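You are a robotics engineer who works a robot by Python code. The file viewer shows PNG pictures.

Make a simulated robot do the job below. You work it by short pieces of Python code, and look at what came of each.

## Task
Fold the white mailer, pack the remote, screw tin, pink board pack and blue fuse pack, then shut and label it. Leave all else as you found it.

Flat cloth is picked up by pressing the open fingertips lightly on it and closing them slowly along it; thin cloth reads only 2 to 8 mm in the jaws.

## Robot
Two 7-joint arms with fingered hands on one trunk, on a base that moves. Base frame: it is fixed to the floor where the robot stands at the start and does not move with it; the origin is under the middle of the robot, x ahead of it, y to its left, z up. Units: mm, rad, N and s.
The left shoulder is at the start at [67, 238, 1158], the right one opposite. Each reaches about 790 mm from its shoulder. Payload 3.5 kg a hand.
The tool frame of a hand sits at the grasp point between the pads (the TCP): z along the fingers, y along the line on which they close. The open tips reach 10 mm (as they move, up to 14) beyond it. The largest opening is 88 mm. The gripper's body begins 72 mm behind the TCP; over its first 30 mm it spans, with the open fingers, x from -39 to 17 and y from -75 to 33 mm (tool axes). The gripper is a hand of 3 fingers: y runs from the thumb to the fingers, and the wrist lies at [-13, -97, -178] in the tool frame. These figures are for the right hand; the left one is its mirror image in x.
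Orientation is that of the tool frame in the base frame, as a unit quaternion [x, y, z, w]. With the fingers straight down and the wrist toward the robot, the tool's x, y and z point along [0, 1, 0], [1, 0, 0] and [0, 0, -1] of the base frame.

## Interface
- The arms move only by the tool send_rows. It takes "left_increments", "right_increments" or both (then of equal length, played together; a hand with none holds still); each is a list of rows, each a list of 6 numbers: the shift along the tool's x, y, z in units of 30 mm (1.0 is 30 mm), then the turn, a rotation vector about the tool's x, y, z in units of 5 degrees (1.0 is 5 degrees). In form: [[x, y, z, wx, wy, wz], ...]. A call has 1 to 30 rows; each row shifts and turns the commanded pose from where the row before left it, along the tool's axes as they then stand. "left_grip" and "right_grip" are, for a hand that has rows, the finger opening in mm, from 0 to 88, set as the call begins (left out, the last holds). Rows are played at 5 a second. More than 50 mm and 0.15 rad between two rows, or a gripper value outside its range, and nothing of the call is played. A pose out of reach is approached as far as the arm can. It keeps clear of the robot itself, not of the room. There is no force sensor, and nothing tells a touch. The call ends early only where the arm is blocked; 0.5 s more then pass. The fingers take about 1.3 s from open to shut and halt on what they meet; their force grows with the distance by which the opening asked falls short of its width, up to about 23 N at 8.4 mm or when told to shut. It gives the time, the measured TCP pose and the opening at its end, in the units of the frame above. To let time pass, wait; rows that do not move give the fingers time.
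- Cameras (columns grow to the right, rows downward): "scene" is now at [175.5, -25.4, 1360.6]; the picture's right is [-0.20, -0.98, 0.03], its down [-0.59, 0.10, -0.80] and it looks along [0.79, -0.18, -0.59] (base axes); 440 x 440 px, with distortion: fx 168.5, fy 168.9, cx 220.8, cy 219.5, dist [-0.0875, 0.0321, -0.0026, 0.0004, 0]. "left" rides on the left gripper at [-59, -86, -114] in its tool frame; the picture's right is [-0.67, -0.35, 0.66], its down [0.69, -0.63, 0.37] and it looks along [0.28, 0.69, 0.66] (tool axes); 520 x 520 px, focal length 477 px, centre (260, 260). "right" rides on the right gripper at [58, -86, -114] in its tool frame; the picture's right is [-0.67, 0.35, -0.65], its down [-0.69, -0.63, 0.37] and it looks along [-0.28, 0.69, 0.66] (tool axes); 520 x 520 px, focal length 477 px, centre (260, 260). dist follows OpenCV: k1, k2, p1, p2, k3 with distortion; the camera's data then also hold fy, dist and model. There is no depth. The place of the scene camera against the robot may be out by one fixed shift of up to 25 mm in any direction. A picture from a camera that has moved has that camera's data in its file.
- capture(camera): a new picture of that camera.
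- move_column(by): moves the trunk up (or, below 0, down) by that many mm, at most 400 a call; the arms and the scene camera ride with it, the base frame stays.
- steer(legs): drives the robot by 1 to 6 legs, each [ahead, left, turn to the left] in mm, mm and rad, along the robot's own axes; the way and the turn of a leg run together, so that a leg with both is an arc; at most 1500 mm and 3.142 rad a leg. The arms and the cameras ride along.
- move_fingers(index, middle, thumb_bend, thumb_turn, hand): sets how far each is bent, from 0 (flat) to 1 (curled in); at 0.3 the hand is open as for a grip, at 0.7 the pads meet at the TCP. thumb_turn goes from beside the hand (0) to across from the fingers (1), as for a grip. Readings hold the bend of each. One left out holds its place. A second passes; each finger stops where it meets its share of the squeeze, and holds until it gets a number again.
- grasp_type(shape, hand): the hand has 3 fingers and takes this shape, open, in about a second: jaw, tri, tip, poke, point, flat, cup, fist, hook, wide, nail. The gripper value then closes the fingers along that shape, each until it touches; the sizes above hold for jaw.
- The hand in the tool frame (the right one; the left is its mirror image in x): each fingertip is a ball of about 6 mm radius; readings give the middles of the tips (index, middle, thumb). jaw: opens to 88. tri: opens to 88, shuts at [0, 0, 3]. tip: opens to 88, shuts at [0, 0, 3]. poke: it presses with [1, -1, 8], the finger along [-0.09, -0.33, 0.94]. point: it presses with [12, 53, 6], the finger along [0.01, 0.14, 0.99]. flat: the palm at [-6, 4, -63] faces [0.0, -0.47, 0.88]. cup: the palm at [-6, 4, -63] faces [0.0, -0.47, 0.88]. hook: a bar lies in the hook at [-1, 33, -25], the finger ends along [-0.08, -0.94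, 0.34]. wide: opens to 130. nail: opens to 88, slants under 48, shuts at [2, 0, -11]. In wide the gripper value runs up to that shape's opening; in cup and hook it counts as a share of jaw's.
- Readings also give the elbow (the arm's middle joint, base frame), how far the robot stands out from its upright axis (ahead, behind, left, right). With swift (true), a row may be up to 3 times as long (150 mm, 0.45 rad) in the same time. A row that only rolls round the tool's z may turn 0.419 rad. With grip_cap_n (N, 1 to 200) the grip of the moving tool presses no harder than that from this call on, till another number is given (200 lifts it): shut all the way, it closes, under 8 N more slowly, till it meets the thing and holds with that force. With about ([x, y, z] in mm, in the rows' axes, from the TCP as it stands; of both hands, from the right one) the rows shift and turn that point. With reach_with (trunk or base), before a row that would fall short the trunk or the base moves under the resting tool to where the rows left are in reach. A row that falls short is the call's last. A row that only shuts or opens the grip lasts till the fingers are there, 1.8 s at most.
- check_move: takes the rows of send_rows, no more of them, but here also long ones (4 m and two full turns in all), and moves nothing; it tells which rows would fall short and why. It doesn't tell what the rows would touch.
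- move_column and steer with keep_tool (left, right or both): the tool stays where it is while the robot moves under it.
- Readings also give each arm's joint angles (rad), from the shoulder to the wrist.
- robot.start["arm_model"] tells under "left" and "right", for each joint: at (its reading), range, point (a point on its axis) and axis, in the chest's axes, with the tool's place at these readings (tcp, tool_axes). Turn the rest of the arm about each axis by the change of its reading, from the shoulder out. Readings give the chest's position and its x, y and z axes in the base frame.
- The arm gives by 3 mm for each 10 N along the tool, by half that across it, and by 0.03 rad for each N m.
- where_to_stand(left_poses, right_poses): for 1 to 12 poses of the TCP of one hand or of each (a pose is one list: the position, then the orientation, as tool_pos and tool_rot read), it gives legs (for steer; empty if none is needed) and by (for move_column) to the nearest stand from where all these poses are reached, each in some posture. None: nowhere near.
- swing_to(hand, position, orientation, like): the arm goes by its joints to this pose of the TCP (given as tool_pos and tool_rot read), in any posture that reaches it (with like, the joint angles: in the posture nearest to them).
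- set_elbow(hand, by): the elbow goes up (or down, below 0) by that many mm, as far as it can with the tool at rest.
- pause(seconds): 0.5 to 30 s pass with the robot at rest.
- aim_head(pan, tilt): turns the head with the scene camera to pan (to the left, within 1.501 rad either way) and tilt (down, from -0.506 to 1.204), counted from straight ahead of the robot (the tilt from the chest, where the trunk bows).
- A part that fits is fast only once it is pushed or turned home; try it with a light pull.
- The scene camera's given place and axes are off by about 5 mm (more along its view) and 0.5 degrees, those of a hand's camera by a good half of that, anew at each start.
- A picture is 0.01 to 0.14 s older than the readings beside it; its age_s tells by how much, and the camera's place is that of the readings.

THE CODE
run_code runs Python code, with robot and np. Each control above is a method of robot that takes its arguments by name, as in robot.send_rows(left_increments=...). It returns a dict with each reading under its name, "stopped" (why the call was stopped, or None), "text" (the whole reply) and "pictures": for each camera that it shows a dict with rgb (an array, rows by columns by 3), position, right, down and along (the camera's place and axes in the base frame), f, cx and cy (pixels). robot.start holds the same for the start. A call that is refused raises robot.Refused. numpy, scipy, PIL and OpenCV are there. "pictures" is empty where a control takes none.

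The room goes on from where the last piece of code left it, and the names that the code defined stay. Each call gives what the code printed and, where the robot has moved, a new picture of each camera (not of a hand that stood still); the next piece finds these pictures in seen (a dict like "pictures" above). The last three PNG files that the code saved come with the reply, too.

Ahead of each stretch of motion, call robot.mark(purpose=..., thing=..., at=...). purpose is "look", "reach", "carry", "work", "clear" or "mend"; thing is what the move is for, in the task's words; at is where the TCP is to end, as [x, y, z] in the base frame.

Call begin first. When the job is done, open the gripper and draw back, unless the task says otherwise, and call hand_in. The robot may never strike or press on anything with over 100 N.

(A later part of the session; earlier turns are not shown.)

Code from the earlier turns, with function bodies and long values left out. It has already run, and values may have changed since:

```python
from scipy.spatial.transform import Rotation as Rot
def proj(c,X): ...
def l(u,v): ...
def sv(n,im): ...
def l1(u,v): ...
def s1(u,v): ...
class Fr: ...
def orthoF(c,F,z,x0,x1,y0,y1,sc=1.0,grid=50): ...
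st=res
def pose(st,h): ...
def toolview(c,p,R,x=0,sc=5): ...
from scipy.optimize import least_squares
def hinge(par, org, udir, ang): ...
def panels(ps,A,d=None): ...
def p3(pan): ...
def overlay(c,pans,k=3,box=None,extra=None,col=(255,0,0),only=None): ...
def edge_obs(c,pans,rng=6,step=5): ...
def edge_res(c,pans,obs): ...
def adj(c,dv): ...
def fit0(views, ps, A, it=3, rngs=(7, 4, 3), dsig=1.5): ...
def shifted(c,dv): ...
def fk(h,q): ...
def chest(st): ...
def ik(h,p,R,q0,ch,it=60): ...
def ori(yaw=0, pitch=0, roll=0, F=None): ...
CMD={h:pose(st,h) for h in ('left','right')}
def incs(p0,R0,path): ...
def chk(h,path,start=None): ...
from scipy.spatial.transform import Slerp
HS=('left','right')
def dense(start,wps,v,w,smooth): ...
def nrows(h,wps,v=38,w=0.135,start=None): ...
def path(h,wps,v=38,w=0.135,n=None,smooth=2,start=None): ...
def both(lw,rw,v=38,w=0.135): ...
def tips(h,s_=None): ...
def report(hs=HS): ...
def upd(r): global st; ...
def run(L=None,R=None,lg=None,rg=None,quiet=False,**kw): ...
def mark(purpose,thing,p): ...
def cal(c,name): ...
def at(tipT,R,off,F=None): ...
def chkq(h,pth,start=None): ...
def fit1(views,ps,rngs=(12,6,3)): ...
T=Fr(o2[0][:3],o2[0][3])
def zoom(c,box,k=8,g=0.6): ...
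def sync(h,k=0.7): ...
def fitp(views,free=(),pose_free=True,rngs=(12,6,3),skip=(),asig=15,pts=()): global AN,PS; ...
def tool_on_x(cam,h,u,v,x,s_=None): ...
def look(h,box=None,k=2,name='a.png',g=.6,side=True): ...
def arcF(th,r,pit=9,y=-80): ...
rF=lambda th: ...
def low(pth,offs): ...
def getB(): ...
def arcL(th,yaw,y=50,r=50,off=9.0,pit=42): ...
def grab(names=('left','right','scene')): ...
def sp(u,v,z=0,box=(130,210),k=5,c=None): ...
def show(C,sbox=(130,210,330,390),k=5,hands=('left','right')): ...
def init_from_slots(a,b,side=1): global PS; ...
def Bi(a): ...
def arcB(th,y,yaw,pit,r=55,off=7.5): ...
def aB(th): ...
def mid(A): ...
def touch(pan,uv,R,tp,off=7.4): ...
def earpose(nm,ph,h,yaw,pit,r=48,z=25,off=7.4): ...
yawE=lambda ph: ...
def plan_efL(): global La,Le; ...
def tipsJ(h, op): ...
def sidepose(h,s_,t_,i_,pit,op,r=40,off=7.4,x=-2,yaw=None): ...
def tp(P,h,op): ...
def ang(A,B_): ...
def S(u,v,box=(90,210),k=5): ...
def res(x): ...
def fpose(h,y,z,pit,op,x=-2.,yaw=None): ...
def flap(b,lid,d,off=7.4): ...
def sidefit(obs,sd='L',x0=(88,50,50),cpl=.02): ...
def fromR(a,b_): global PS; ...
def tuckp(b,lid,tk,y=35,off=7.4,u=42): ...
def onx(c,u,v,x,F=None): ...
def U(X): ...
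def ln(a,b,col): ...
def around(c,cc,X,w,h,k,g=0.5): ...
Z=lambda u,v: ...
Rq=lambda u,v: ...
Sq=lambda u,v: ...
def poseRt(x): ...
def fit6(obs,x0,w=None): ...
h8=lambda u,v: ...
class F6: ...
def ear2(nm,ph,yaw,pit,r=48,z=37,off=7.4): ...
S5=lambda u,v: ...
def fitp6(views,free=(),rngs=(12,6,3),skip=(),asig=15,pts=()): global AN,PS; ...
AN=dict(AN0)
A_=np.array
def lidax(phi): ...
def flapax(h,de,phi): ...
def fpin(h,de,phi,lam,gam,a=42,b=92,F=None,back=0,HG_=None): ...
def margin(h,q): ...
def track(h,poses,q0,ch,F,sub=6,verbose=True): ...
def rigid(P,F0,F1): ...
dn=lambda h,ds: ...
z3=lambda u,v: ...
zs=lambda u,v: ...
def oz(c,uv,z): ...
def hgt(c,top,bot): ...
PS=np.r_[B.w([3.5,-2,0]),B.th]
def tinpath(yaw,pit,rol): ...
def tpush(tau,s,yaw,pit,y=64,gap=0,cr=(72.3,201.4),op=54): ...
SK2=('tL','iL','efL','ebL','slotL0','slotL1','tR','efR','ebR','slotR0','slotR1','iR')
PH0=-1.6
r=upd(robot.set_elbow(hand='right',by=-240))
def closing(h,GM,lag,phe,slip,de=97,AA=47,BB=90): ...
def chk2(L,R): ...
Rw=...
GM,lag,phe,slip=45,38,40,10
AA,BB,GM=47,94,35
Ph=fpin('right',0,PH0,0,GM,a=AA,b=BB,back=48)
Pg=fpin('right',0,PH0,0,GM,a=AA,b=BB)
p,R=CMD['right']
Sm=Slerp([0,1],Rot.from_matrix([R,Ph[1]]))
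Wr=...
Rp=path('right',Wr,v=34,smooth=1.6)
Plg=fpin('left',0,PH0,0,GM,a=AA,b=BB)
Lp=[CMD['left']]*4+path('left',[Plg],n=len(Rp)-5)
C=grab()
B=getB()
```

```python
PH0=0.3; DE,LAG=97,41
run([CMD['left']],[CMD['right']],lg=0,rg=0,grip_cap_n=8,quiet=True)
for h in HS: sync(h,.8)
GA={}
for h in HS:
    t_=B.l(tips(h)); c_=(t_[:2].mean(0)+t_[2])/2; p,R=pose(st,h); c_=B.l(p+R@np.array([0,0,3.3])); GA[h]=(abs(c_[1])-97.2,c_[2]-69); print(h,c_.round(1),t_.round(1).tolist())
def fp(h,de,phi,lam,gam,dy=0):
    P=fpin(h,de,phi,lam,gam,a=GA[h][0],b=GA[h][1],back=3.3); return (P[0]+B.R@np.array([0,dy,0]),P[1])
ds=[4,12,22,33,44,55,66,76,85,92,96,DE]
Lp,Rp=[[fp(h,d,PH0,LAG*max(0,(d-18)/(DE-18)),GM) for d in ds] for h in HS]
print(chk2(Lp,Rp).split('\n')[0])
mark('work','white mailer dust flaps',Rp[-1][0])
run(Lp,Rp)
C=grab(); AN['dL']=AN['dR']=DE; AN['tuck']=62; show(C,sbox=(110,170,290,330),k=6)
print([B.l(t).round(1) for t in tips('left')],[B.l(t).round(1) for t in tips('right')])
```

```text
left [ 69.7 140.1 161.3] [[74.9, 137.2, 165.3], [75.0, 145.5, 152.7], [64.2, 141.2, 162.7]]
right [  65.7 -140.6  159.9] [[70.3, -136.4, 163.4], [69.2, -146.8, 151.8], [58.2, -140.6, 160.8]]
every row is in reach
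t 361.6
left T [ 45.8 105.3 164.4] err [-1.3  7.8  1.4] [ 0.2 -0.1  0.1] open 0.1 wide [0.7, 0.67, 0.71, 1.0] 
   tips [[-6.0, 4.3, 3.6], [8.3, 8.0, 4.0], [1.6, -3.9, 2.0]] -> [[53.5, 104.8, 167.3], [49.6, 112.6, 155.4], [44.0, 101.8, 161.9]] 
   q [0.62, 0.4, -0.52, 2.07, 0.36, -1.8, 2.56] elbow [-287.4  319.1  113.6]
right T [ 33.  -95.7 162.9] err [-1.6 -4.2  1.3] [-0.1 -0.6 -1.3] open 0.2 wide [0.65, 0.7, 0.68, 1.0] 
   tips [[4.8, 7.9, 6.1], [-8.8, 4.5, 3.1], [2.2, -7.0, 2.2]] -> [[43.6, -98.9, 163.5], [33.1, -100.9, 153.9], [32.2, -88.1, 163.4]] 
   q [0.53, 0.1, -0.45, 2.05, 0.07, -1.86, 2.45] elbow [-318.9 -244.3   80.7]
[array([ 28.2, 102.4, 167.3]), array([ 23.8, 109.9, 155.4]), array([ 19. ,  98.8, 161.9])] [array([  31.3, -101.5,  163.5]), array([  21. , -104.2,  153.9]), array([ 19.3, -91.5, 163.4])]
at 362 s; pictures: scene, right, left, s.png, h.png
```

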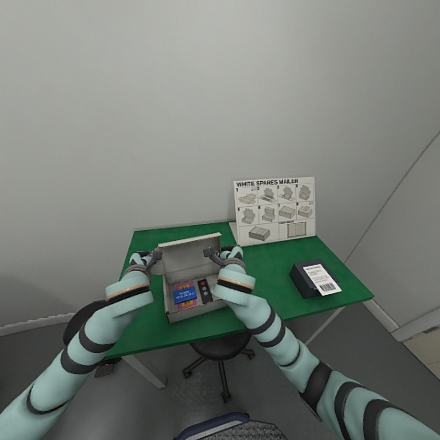

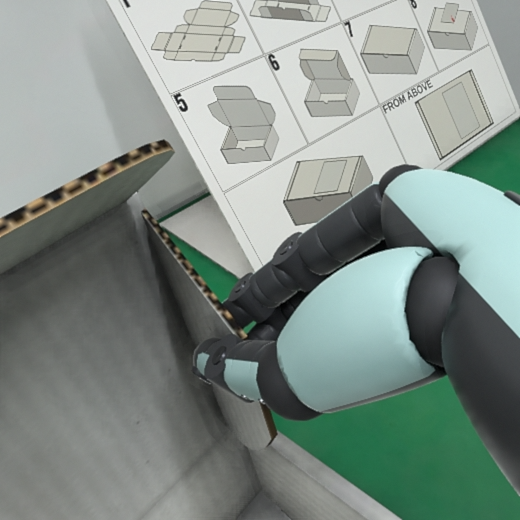

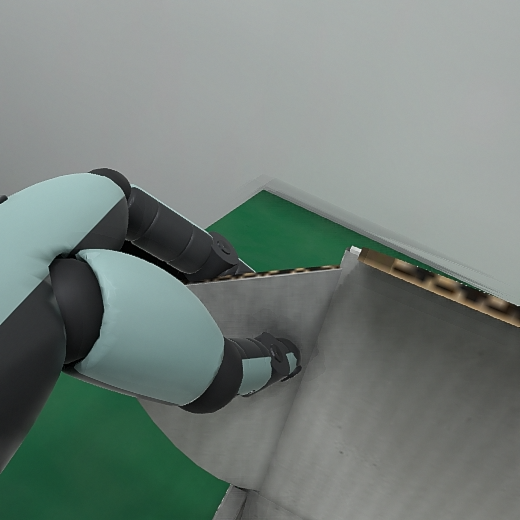

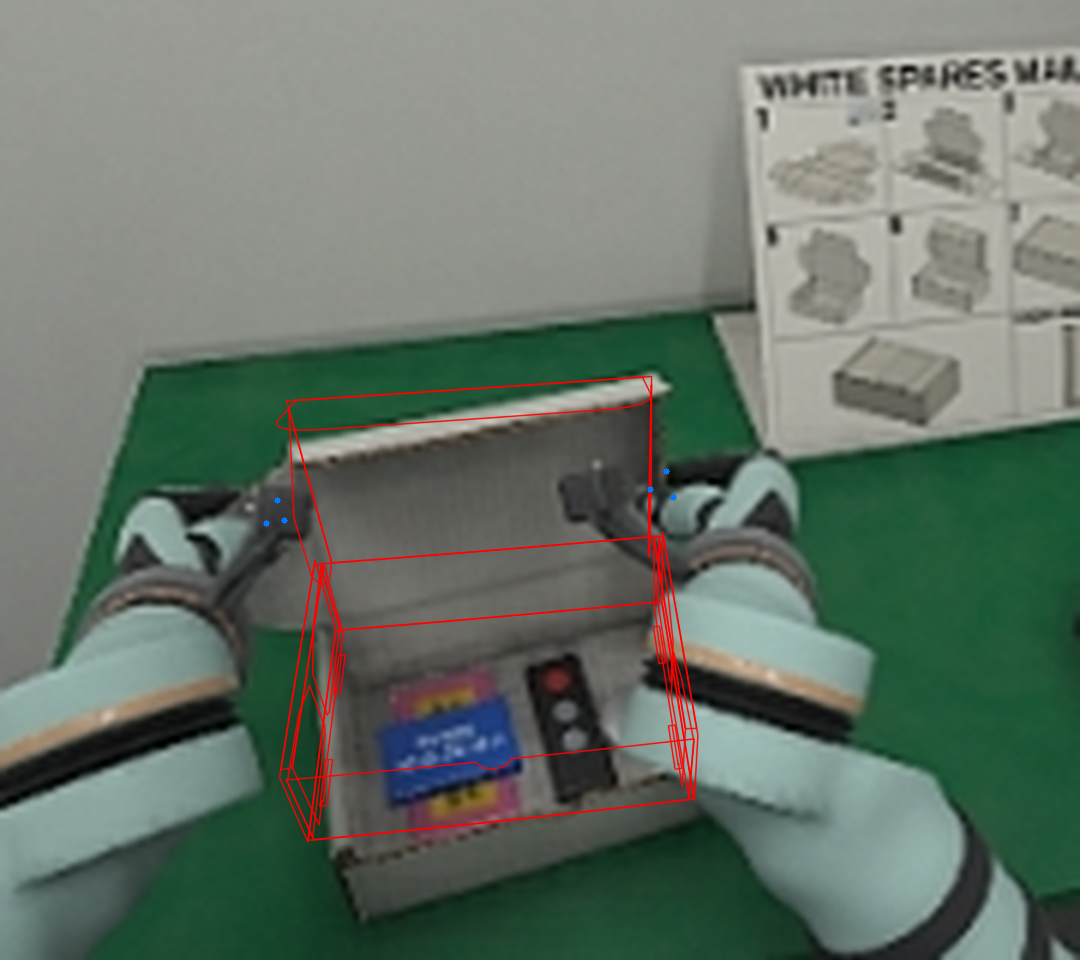

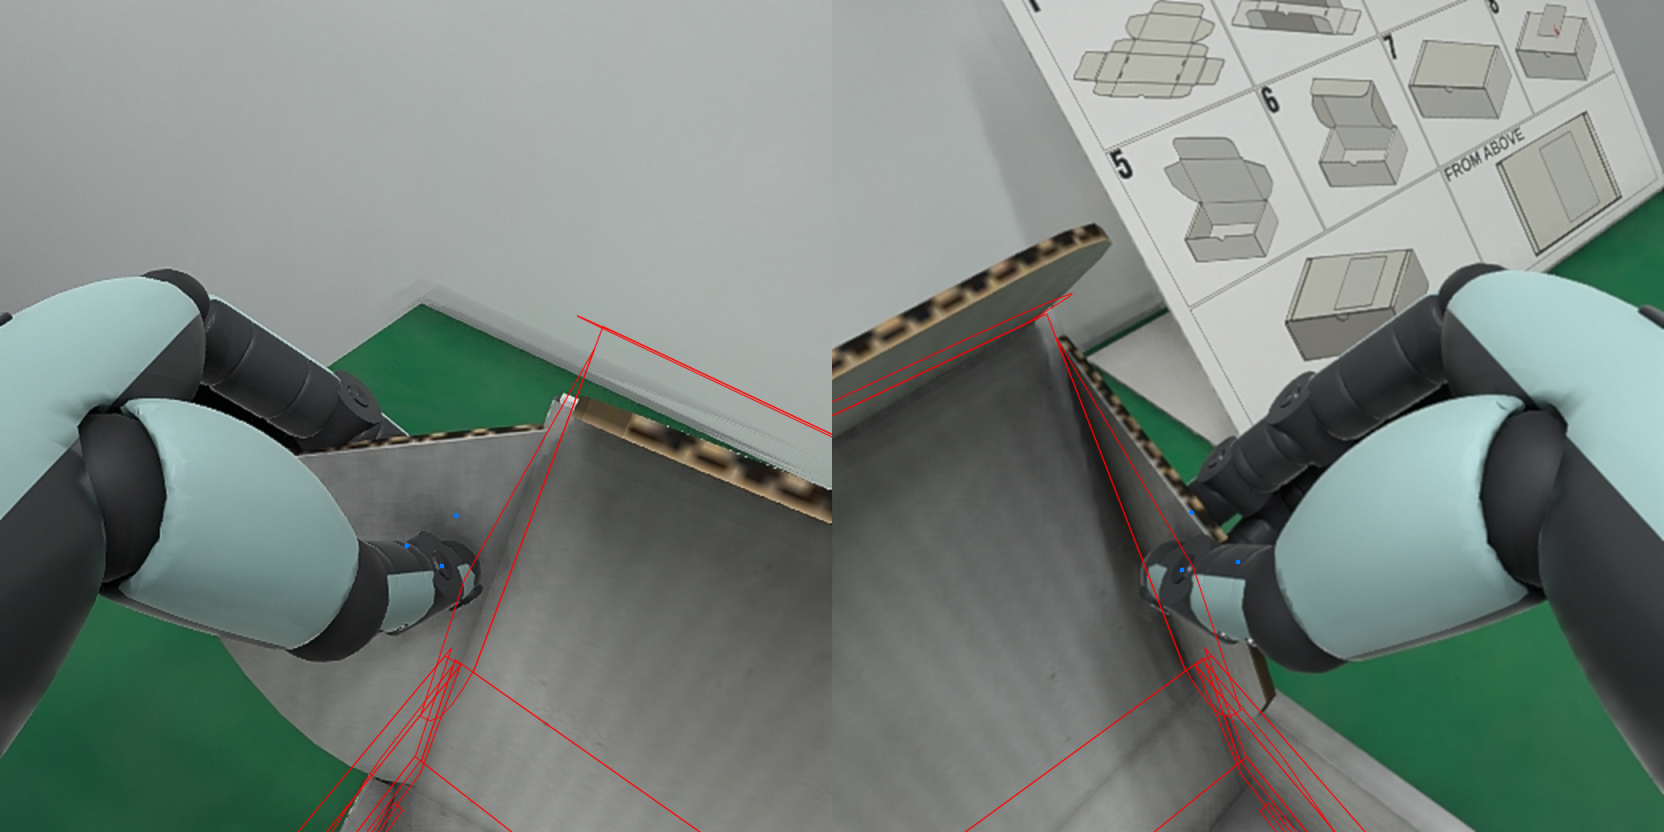

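```python
print(st['text'][:200]); print(st['stopped'])
sv('a.png',np.hstack([zoom(C['left'],(60,200,420,520),3,.55)[:,:900],zoom(C['right'],(100,120,400,520),3,.55)[:960]]))
sv('b.png',zoom(C['scene'],(130,220,260,340),10,.7))
```

```text
time: 361.6
left_tool_pos: [860.7, 369.0, 966.2]
left_tool_rot: [0.407, 0.787, -0.209, 0.413]
left_opening: 0.1
left_shape: wide
left_bend: [0.7, 0.67, 0.71, 1.0]
left_fingertips: [[-6.0, 4.3, 3.6], [
None
at 362 s; pictures: a.png, b.png
```

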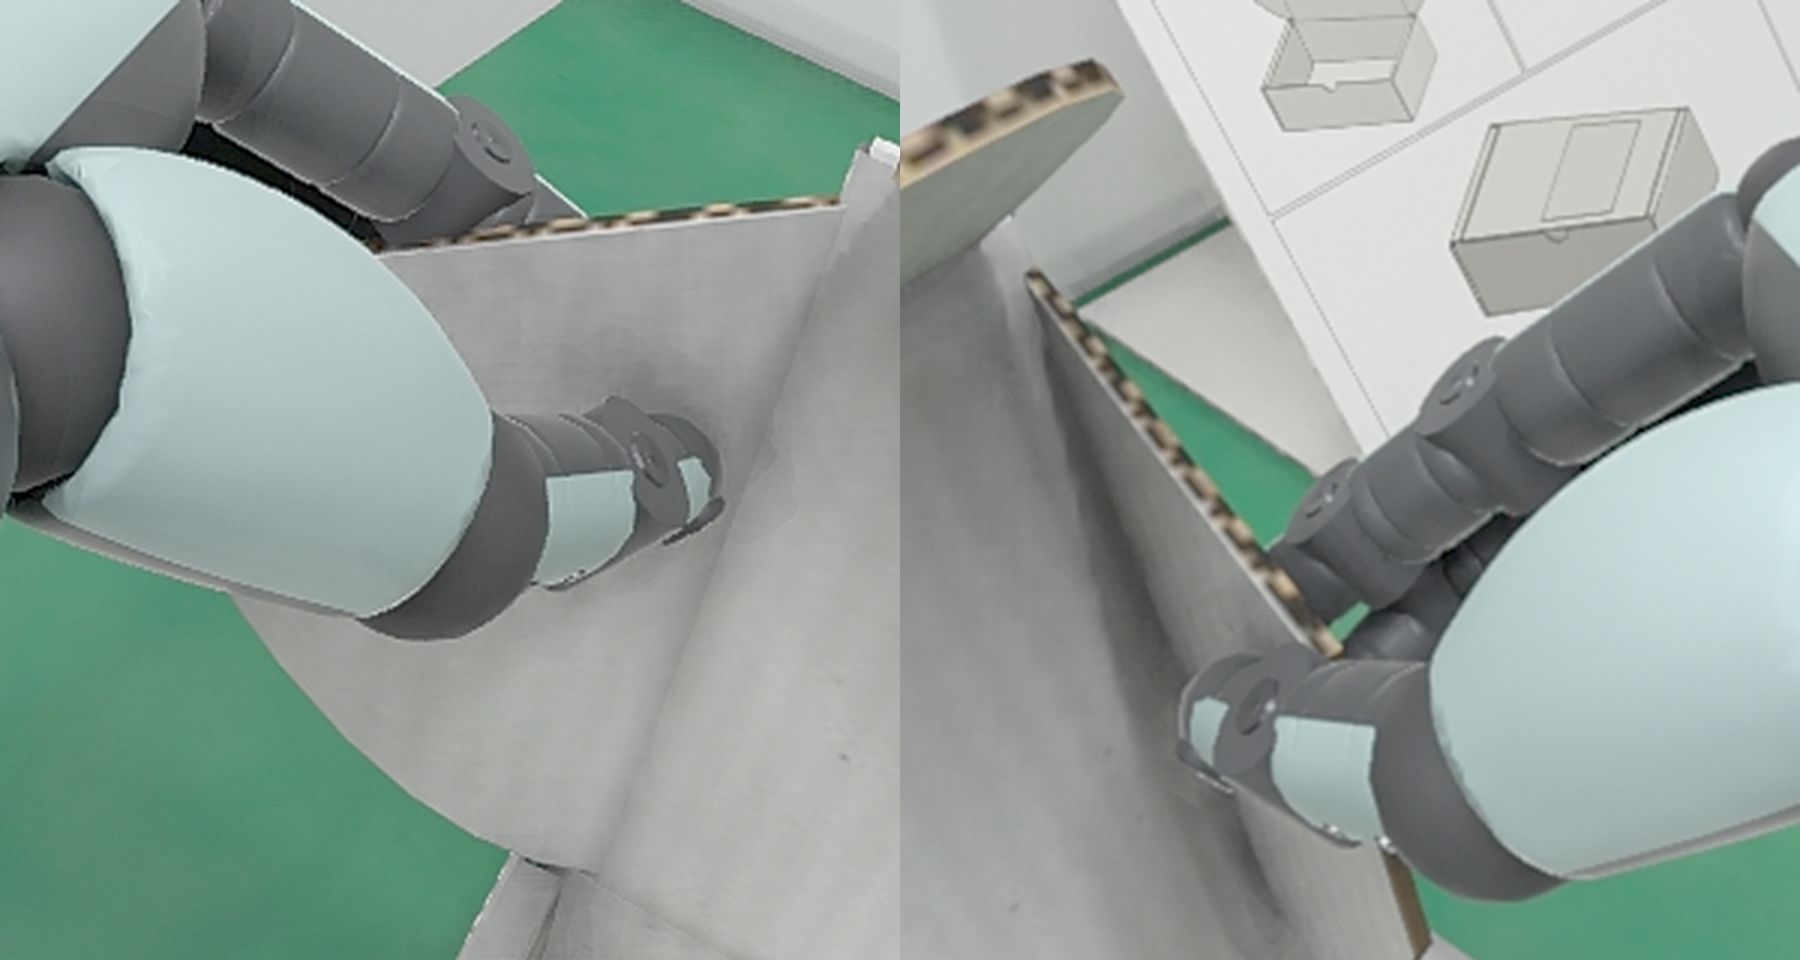

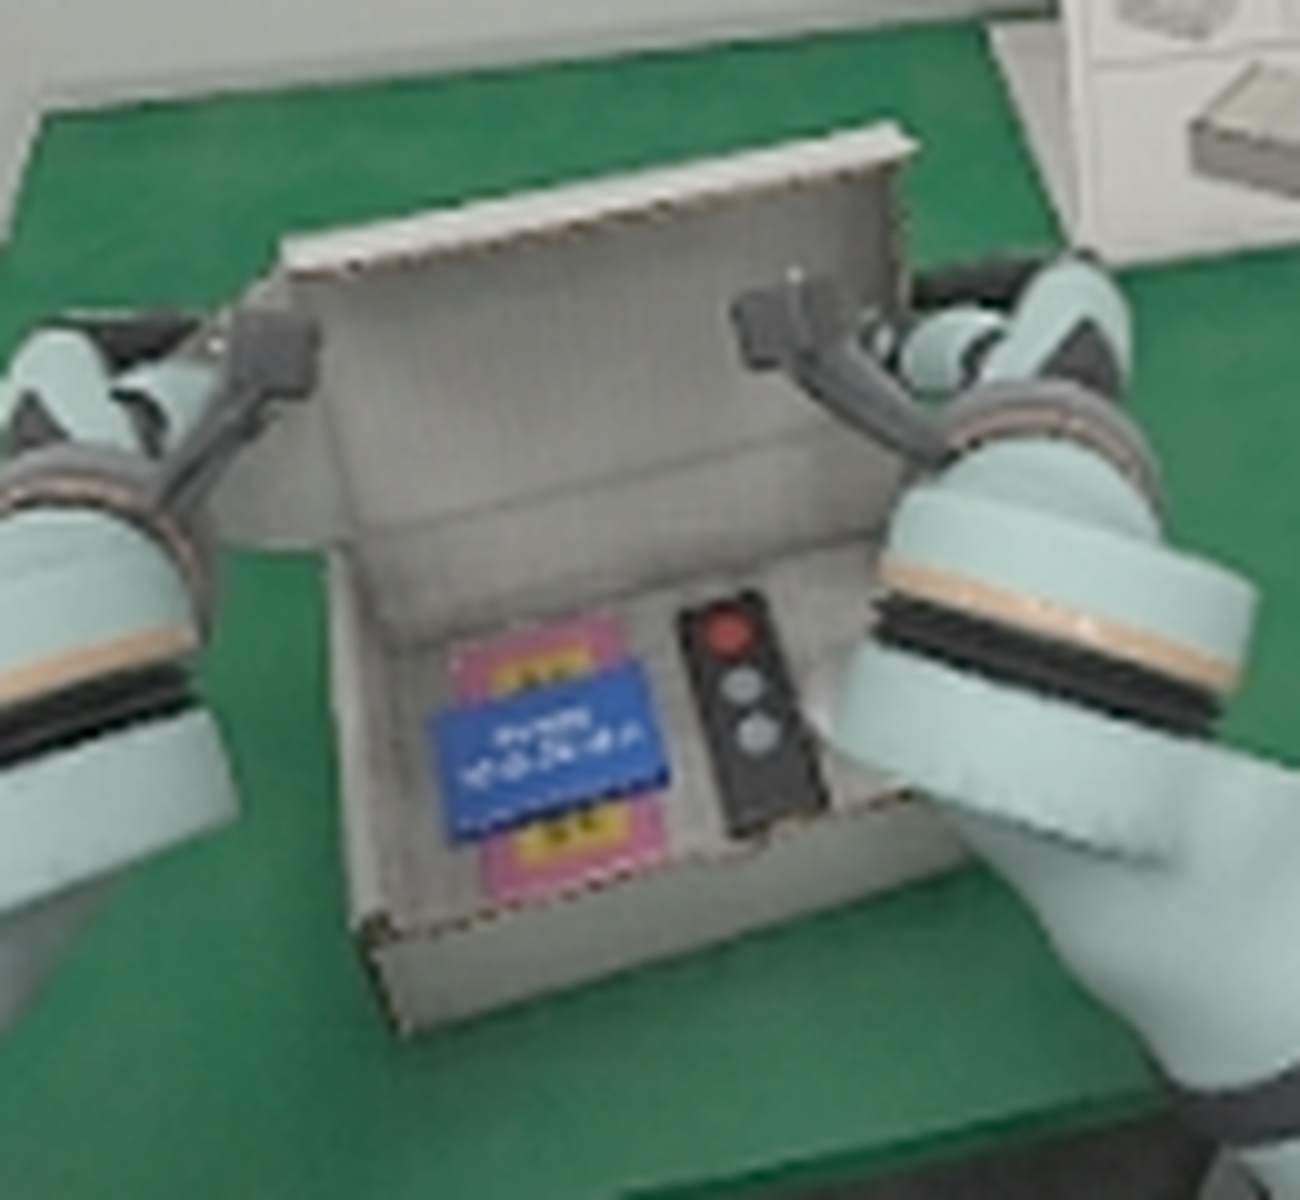

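```python
PSold=PS.copy(); Bold=B
PS=np.r_[T.w([-5,-8,0]),T.th+np.radians(8)]; AN.update(dL=40,dR=90,tuck=62,lid=-1)
V=[(C['scene'],'scene'),(C['left'],'left'),(C['right'],'right')]
s10=lambda u,v:A_([130+u/10-.45,220+v/10-.45])
pts=[(1,'dL',7,A_([60+838/3,200+207/3])),(1,'dL',0,A_([60+590/3,200+872/3])),(2,'dR',7,A_([100+128/3,120+285/3])),(2,'dR',6,A_([100+430/3,120+657/3])),(2,'dR',5,A_([269,446.])),
     (0,'base',3,s10(408,1022))]
cams=fitp(V,free=('lid','dL','dR','tuck'),skip=SK2,rngs=(0,),pts=pts,asig=40)
cams=fitp(V,free=('lid','dL','dR','tuck'),skip=SK2,rngs=(8,4,3),pts=pts[:5],asig=40)
B=getB(); show(C,sbox=(110,200,290,350),k=6)
pn=panels(PS,AN)
for h,k in (('left','dL'),('right','dR')):
    o,ex,ey,ez=pn[k][0]; print(h,'TCP',B.l(pose(st,h)[0]).round(1),'cmd',B.l(CMD[h][0]).round(1),[np.round([(t-o)@ex,abs((t-o)@ey),(t-o)@ez],1).tolist() for t in tips(h)])
    print(B.l(p3(pn[k])).round(1).tolist())
```

```text
[] [[-0.2, -0.1], [0.4, 0.1], [-0.5, -1.3], [-3.4, 3.9], [4.6, -3.5], [-0.7, -0.0]]
pose [ -8.  -10.3   0. ] yaw 5.58 {'lid': (-5.4, 0.1), 'dL': (40.0, 40.0), 'dR': (102.3, 0.3), 'tuck': (62.0, 40.0)}
[(35, 0.32), (2, 0.67), (12, 1.12)] [[-0.3, -0.3], [0.4, 0.1], [-0.2, -1.6], [-3.3, 3.8], [4.5, -3.5]]
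pose [-8.  -9.2  0. ] yaw 5.23 {'lid': (-5.4, 0.1), 'dL': (28.0, 2.5), 'dR': (102.1, 0.3), 'tuck': (60.3, 0.1)}
left TCP [ 64.  109.1 164.4] cmd [ 64.6 101.2 163. ] [[10.9, 98.4, -2.1], [19.2, 86.3, -3.9], [13.4, 92.3, 7.1]]
[[67.9, 97.2, 70.9], [63.3, 106.0, 72.7], [59.0, 114.9, 78.6], [53.8, 126.3, 91.0], [48.9, 137.8, 108.4], [44.4, 149.3, 129.8], [47.7, 149.3, 176.3], [76.9, 97.2, 195.3]]
right TCP [ 32.9 -89.9 162.9] cmd [ 34.9 -85.8 161.6] [[31.3, 92.6, -3.4], [40.8, 82.3, -6.6], [43.8, 91.7, 5.9]]
[[67.9, -97.2, 70.9], [58.2, -95.1, 73.1], [48.9, -93.0, 79.3], [37.1, -90.3, 92.2], [25.6, -87.6, 110.1], [14.5, -84.9, 131.9], [17.9, -84.9, 178.5], [76.9, -97.2, 195.3]]
at 362 s; pictures: s.png, h.png
```

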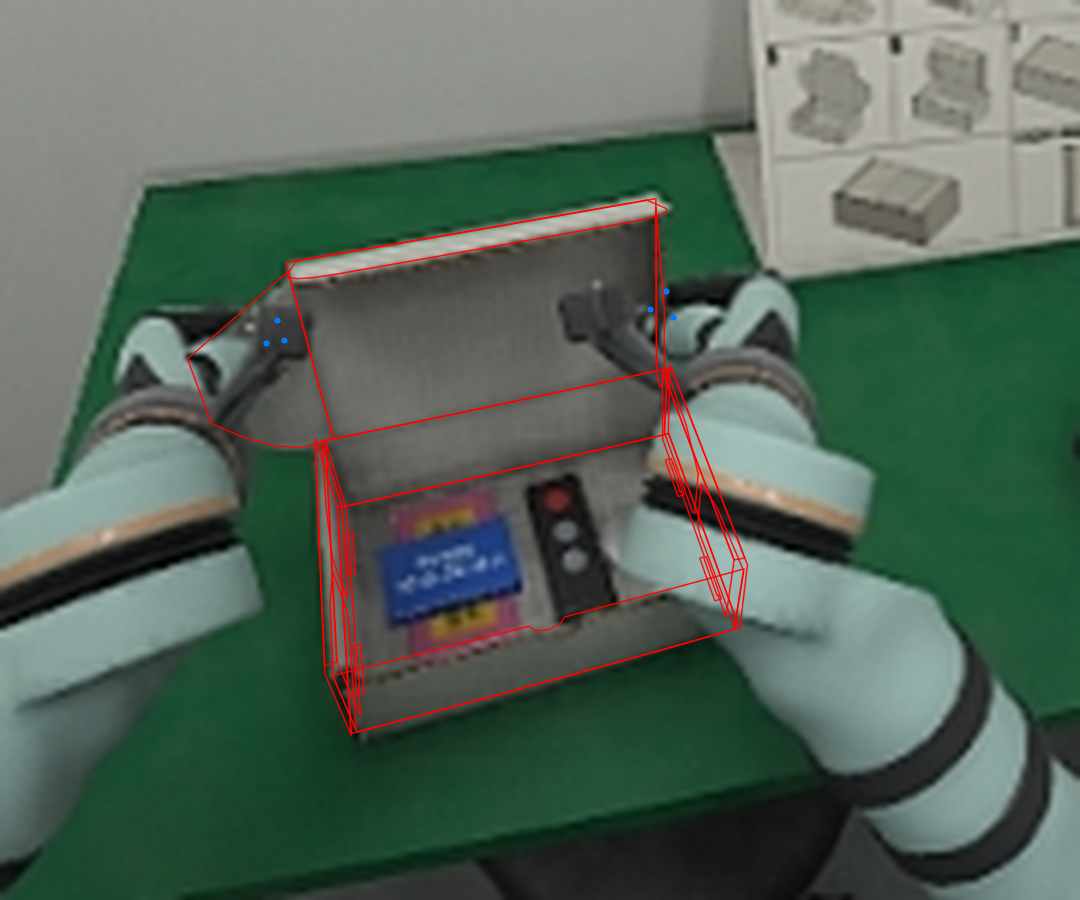

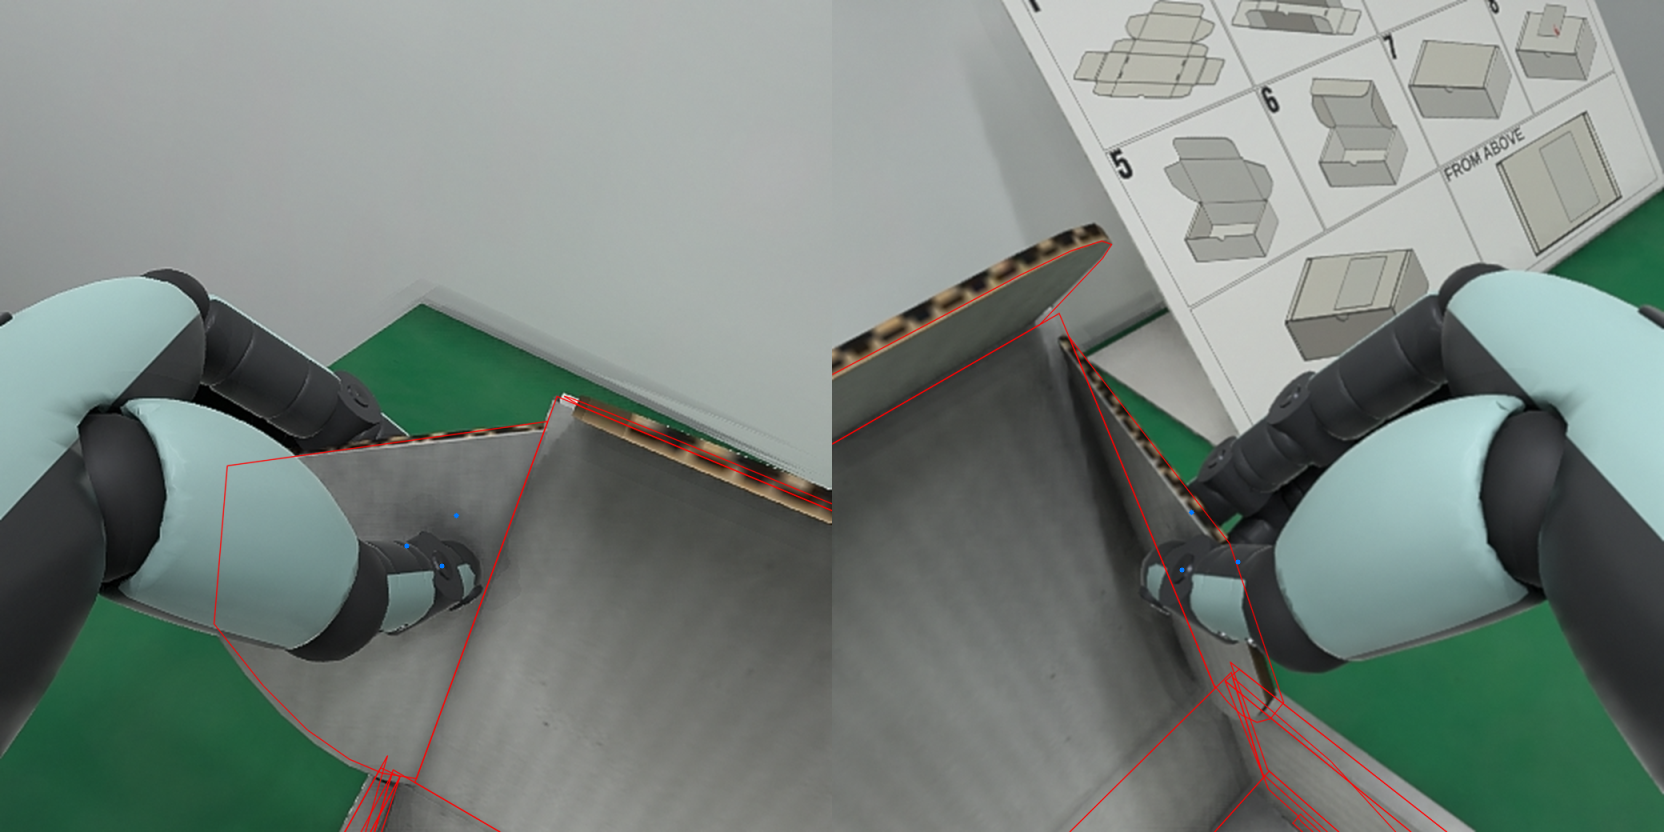

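```python
mark('mend','white mailer left dust flap',fpin('left',20,-2,0,GM,a=43,b=93,back=3.3)[0])
rel={h:(CMD[h][0]+.8*(pose(st,h)[0]-CMD[h][0]),CMD[h][1]) for h in HS}
run([rel['left']],[rel['right']],quiet=True)
Lp=[CMD['left']]*2+path('left',[fpin('left',30,-3,-4,GM,a=26,b=93,back=3.3),fpin('left',21,-2,0,GM,a=43,b=93,back=3.3)],v=16,w=.11)
print(len(Lp))
run(Lp,[CMD['right']]*len(Lp),lg=20,rg=15)
C=grab(); AN.update(dL=17,dR=90,lid=-3)
V=[(C['scene'],'scene'),(C['left'],'left'),(C['right'],'right')]
cams=fitp(V,free=('lid','dL','dR','tuck'),skip=SK2,rngs=(14,8,4,3))
B=getB(); show(C,sbox=(110,200,290,350),k=6)
def flapinfo():
    pn=panels(PS,AN)
    for h,k in (('left','dL'),('right','dR')):
        o,ex,ey,ez=pn[k][0]; print(h,'TCP',B.l(pose(st,h)[0]).round(1),'cmd',B.l(CMD[h][0]).round(1),[np.round([(t-o)@ex,abs((t-o)@ey),(t-o)@ez],1).tolist() for t in tips(h)])
flapinfo()
```

```text
8
t 365.3
left T [ 34.3 139.3 167.1] err [-0.6  3.7  2.7] [ 0.1 -0.  -0.1] open 19.9 wide [0.61, 0.61, 0.61, 1.0] 
   tips [[-4.8, 16.4, 2.0], [9.1, 16.0, 2.7], [0.6, -15.9, 2.8]] -> [[51.1, 142.6, 169.3], [47.1, 149.0, 157.6], [20.8, 130.6, 165.5]] 
   q [0.58, 0.8, -0.42, 2.09, 0.82, -1.21, 2.08] elbow [-310.1  425.7  170.5]
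right T [ 33.1 -96.2 163.3] err [-0.2 -1.3  0.7] [ 0.1 -0.3 -0.1] open 14.9 wide [0.63, 0.63, 0.63, 1.0] 
   tips [[5.3, 13.8, 3.0], [-9.4, 12.9, 2.9], [0.0, -13.9, 1.4]] -> [[44.8, -105.3, 166.0], [37.1, -108.8, 154.0], [27.1, -83.6, 162.5]] 
   q [0.53, 0.1, -0.45, 2.06, 0.09, -1.85, 2.44] elbow [-318.5 -245.1   80.1]
[(29, 0.52), (10, 0.5), (3, 0.05)] []
pose [-11.8  -1.5   0. ] yaw 4.38 {'lid': (-1.0, 1.2), 'dL': (16.1, 0.8), 'dR': (82.5, 0.8), 'tuck': (55.4, 1.7)}
left TCP [ 56.7 136.8 167.1] cmd [ 57.  133.2 164.4] [[38.2, 100.4, -17.7], [45.6, 88.7, -16.2], [37.5, 96.7, 14.8]]
right TCP [ 37.5 -97.9 163.3] cmd [ 37.8 -96.6 162.6] [[20.0, 97.2, -8.2], [28.3, 85.2, -10.0], [32.9, 93.7, 16.7]]
at 365 s; pictures: scene, right, left, s.png, h.png
```

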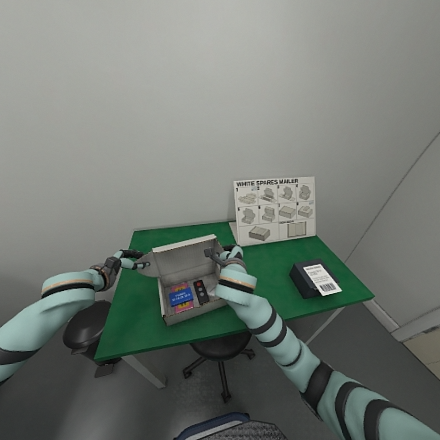

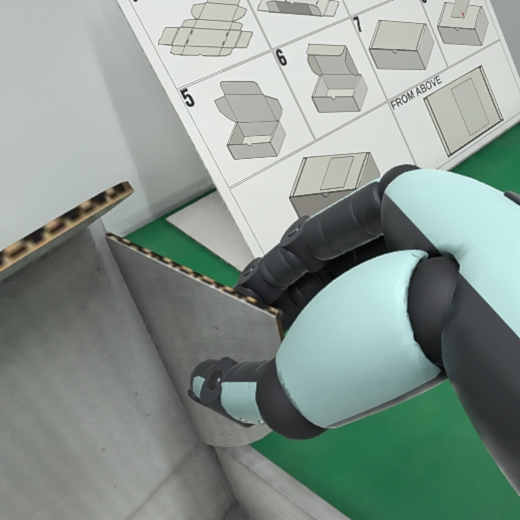

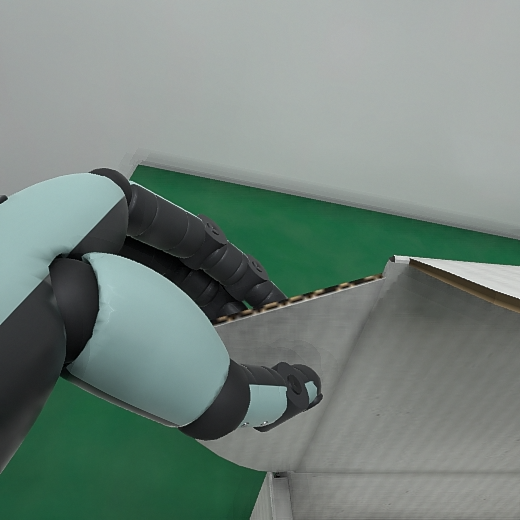

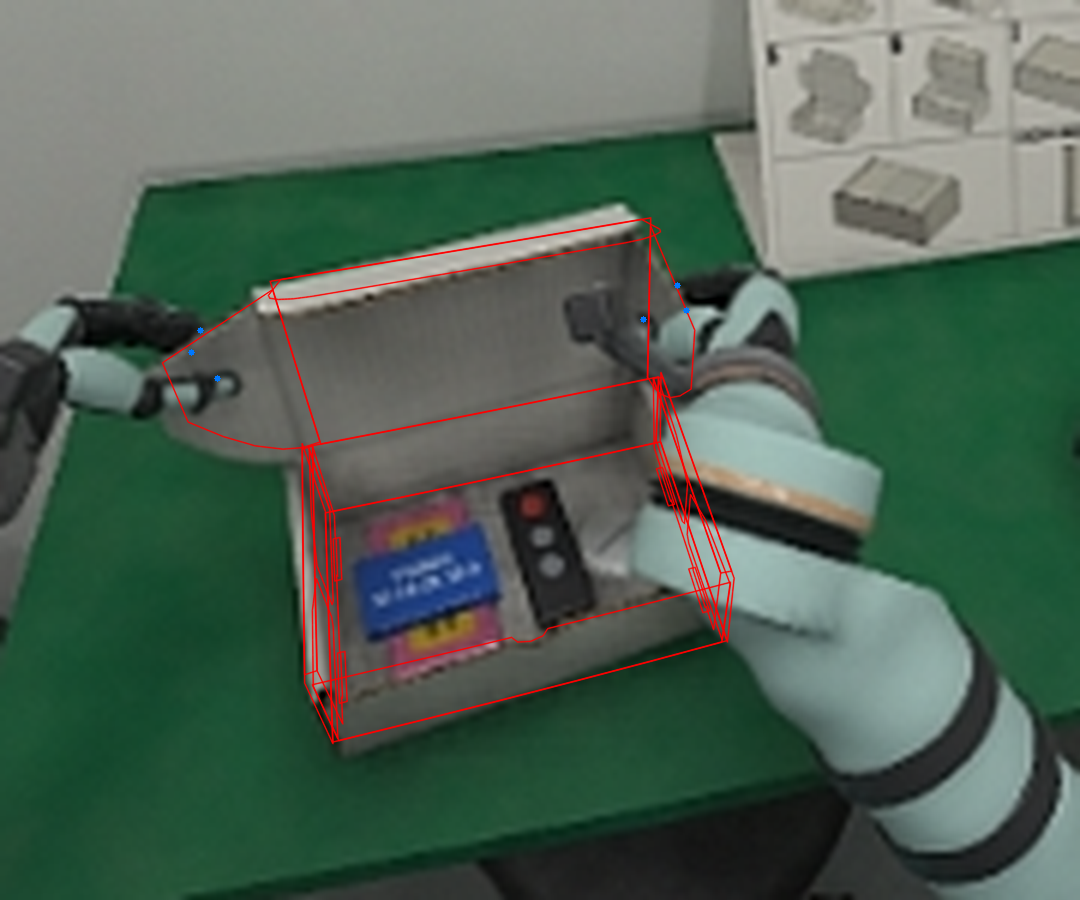

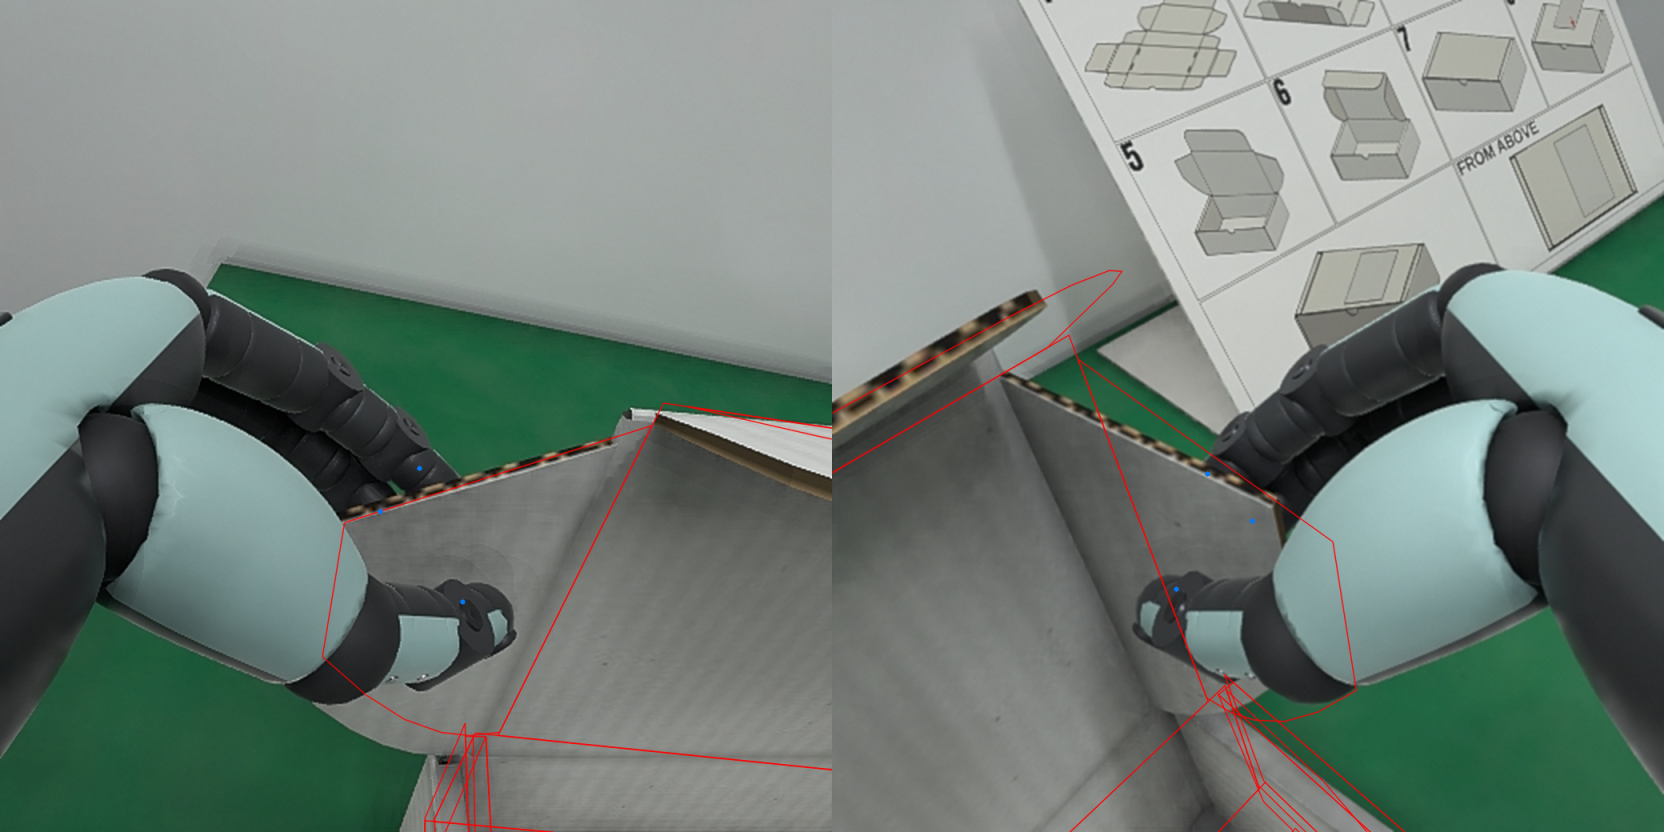

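```python
hl=lambda u,v:A_([(u+.5)/1.6-.5,(v+.5)/1.6-.5]); hr=lambda u,v:hl(u-832,v); s6=lambda u,v:A_([110+(u+.5)/6-.5,200+(v+.5)/6-.5])
PS=np.r_[T.w([-12,10,0]),T.th+np.radians(7)]; AN.update(dL=16,dR=68,tuck=60,lid=-2)
pts=[(1,'dL',7,hl(614,443)),(1,'dL',0,hl(464,755)),(1,'dL',6,hl(343,522)),(2,'dR',7,hr(1002,381)),(2,'dR',6,hr(1274,507)),(2,'dR',0,hr(1172,712)),(0,'base',3,s6(347,750))]
cams=fitp(V,free=('lid','dL','dR','tuck'),skip=SK2,rngs=(0,),pts=pts,asig=40)
cams=fitp(V,free=('lid','dL','dR','tuck'),skip=SK2,rngs=(6,3),pts=pts[:6],asig=40)
B=getB(); show(C,sbox=(110,200,290,350),k=6); flapinfo()
```

```text
[] [[-0.0, -0.1], [7.3, -2.3], [-5.0, 1.2], [1.9, -1.1], [-1.4, -1.0], [-0.1, 2.7], [-1.3, -0.7]]
pose [-9.6  1.4  0. ] yaw 4.92 {'lid': (-5.1, 0.1), 'dL': (14.9, 0.4), 'dR': (72.7, 0.3), 'tuck': (60.0, 40.0)}
[(21, 0.46), (12, 0.18), (14, 0.29)] [[-0.3, -0.2], [7.1, -2.3], [-4.8, 0.7], [2.1, -1.7], [-1.3, -1.2], [-0.1, 2.8]]
pose [-9.   5.3  0. ] yaw 3.08 {'lid': (-5.1, 0.1), 'dL': (16.7, 0.4), 'dR': (71.0, 0.3), 'tuck': (64.9, 1.0)}
left TCP [ 50.5 131.5 167.1] cmd [ 50.9 127.8 164.4] [[37.1, 100.2, -3.8], [44.3, 88.3, -3.0], [36.0, 94.3, 28.4]]
right TCP [  36.6 -103.6  163.3] cmd [  36.9 -102.3  162.6] [[30.2, 95.6, -6.7], [37.8, 83.0, -7.3], [38.1, 90.9, 20.0]]
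at 365 s; pictures: s.png, h.png
```

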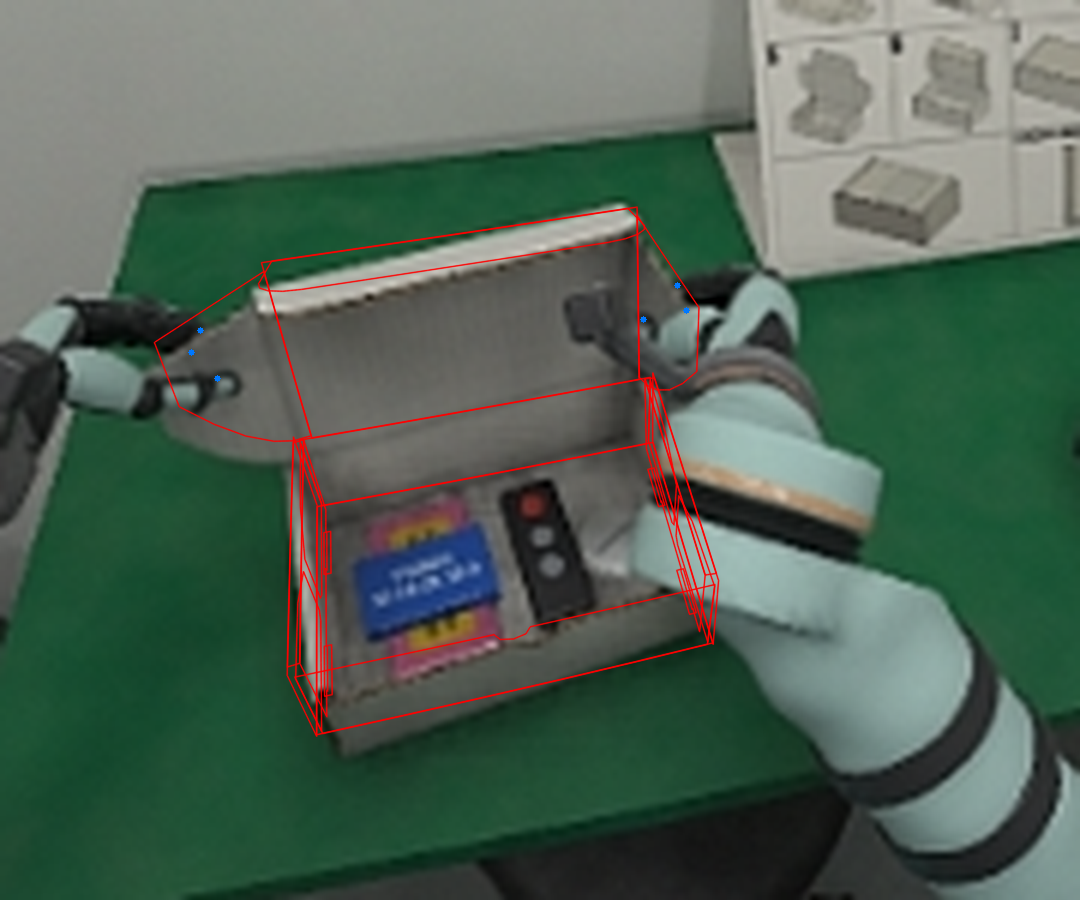

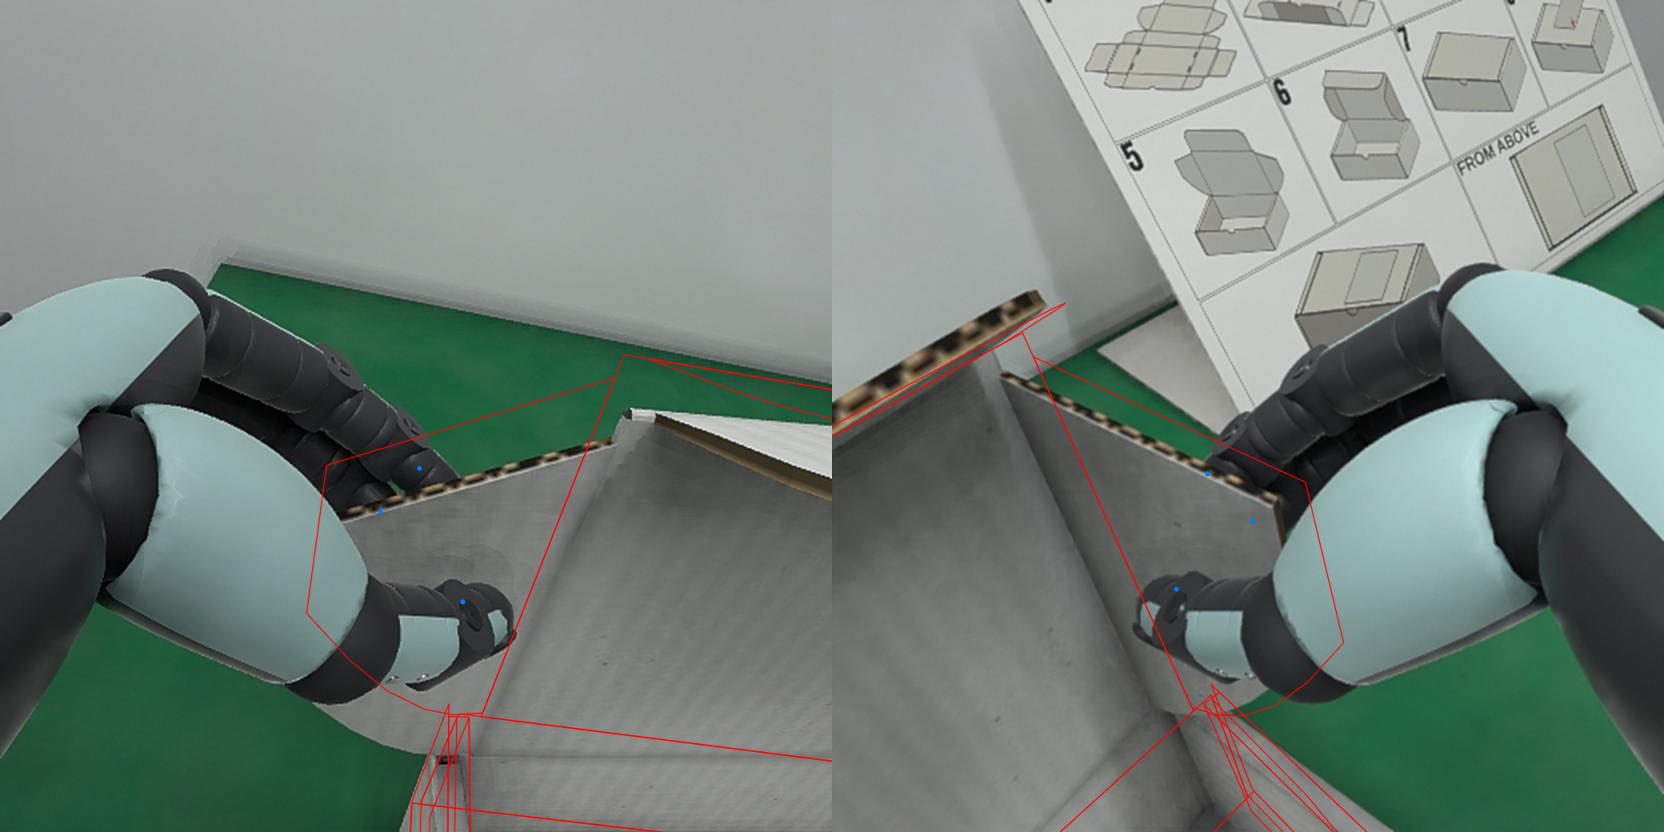

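```python
def fitq(V,pts,free,bpts=(),sig=40):
    global PS,AN
    cs=[cal(c,n) for c,n in V]; ps=PS.copy(); A=dict(AN); x0=np.r_[0,0,0,[A[k] for k in free]]
    def un(x): return ps+np.r_[x[0],x[1],0,x[2]],{**A,**dict(zip(free,x[3:]))}
    def f(x,pr=True):
        p,a=un(x); pn=panels(p,a); F=Fr(p[:3],p[3])
        r=[(proj(cs[vi],p3(pn[nm])[k])[0]-uv)*(1.5 if V[vi][1]=='scene' else .35) for vi,nm,k,uv in pts]+[(proj(cs[vi],F.w(X))[0]-uv)*(1.5 if V[vi][1]=='scene' else .35) for vi,X,uv in bpts]
        return np.r_[np.ravel(r),(x[3:]-x0[3:])/sig] if pr else np.round(r,1).tolist()
    s=least_squares(f,x0,x_scale=[1,1,.01]+[1]*len(free),loss='soft_l1'); PS,AN=un(s.x)
    print(f(s.x,False)); print('pose',T.l(PS[:3]),'yaw',round(np.degrees(PS[3]-T.th),2),{k:round(float(AN[k]),1) for k in free})
PS=np.r_[T.w([-12,8,0]),T.th+np.radians(9)]
pts=[(1,'dL',7,hl(614,443)),(1,'dL',0,hl(464,755)),(2,'dR',7,hr(1002,381)),(2,'dR',6,hr(1274,507)),(2,'dR',0,hr(1172,712)),(0,'dL',5,s6(162,425)),(0,'lid',2,s6(253,292)),(0,'lid',1,s6(626,205))]
fitq(V,pts,('lid','dL','dR'),bpts=[(0,(-71,109,-2.5),s6(345,754)),(0,(-70,106,70),s6(319,697)),(1,(70,108.5,71),hl(428,755))])
B=getB(); show(C,sbox=(110,200,290,350),k=6); flapinfo()
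```

```text
[[-0.7, -0.1], [1.1, 0.9], [0.6, -3.1], [-0.0, -0.0], [-2.5, -2.0], [0.7, -0.0], [-1.0, 0.5], [-0.1, 0.4], [-1.6, 2.9], [-0.8, 0.6], [0.5, -0.8]]
pose [-11.7   2.    0. ] yaw 9.9 {'lid': -2.1, 'dL': 1.9, 'dR': 78.4}
left TCP [ 69.  127.3 167.1] cmd [ 68.9 123.6 164.4] [[29.9, 100.6, -18.0], [37.0, 88.9, -15.6], [24.3, 96.4, 14.0]]
right TCP [  27.3 -104.5  163.3] cmd [  27.7 -103.2  162.6] [[34.8, 96.7, -11.5], [43.1, 84.5, -12.0], [43.3, 93.0, 15.2]]
at 365 s; pictures: s.png, h.png
```

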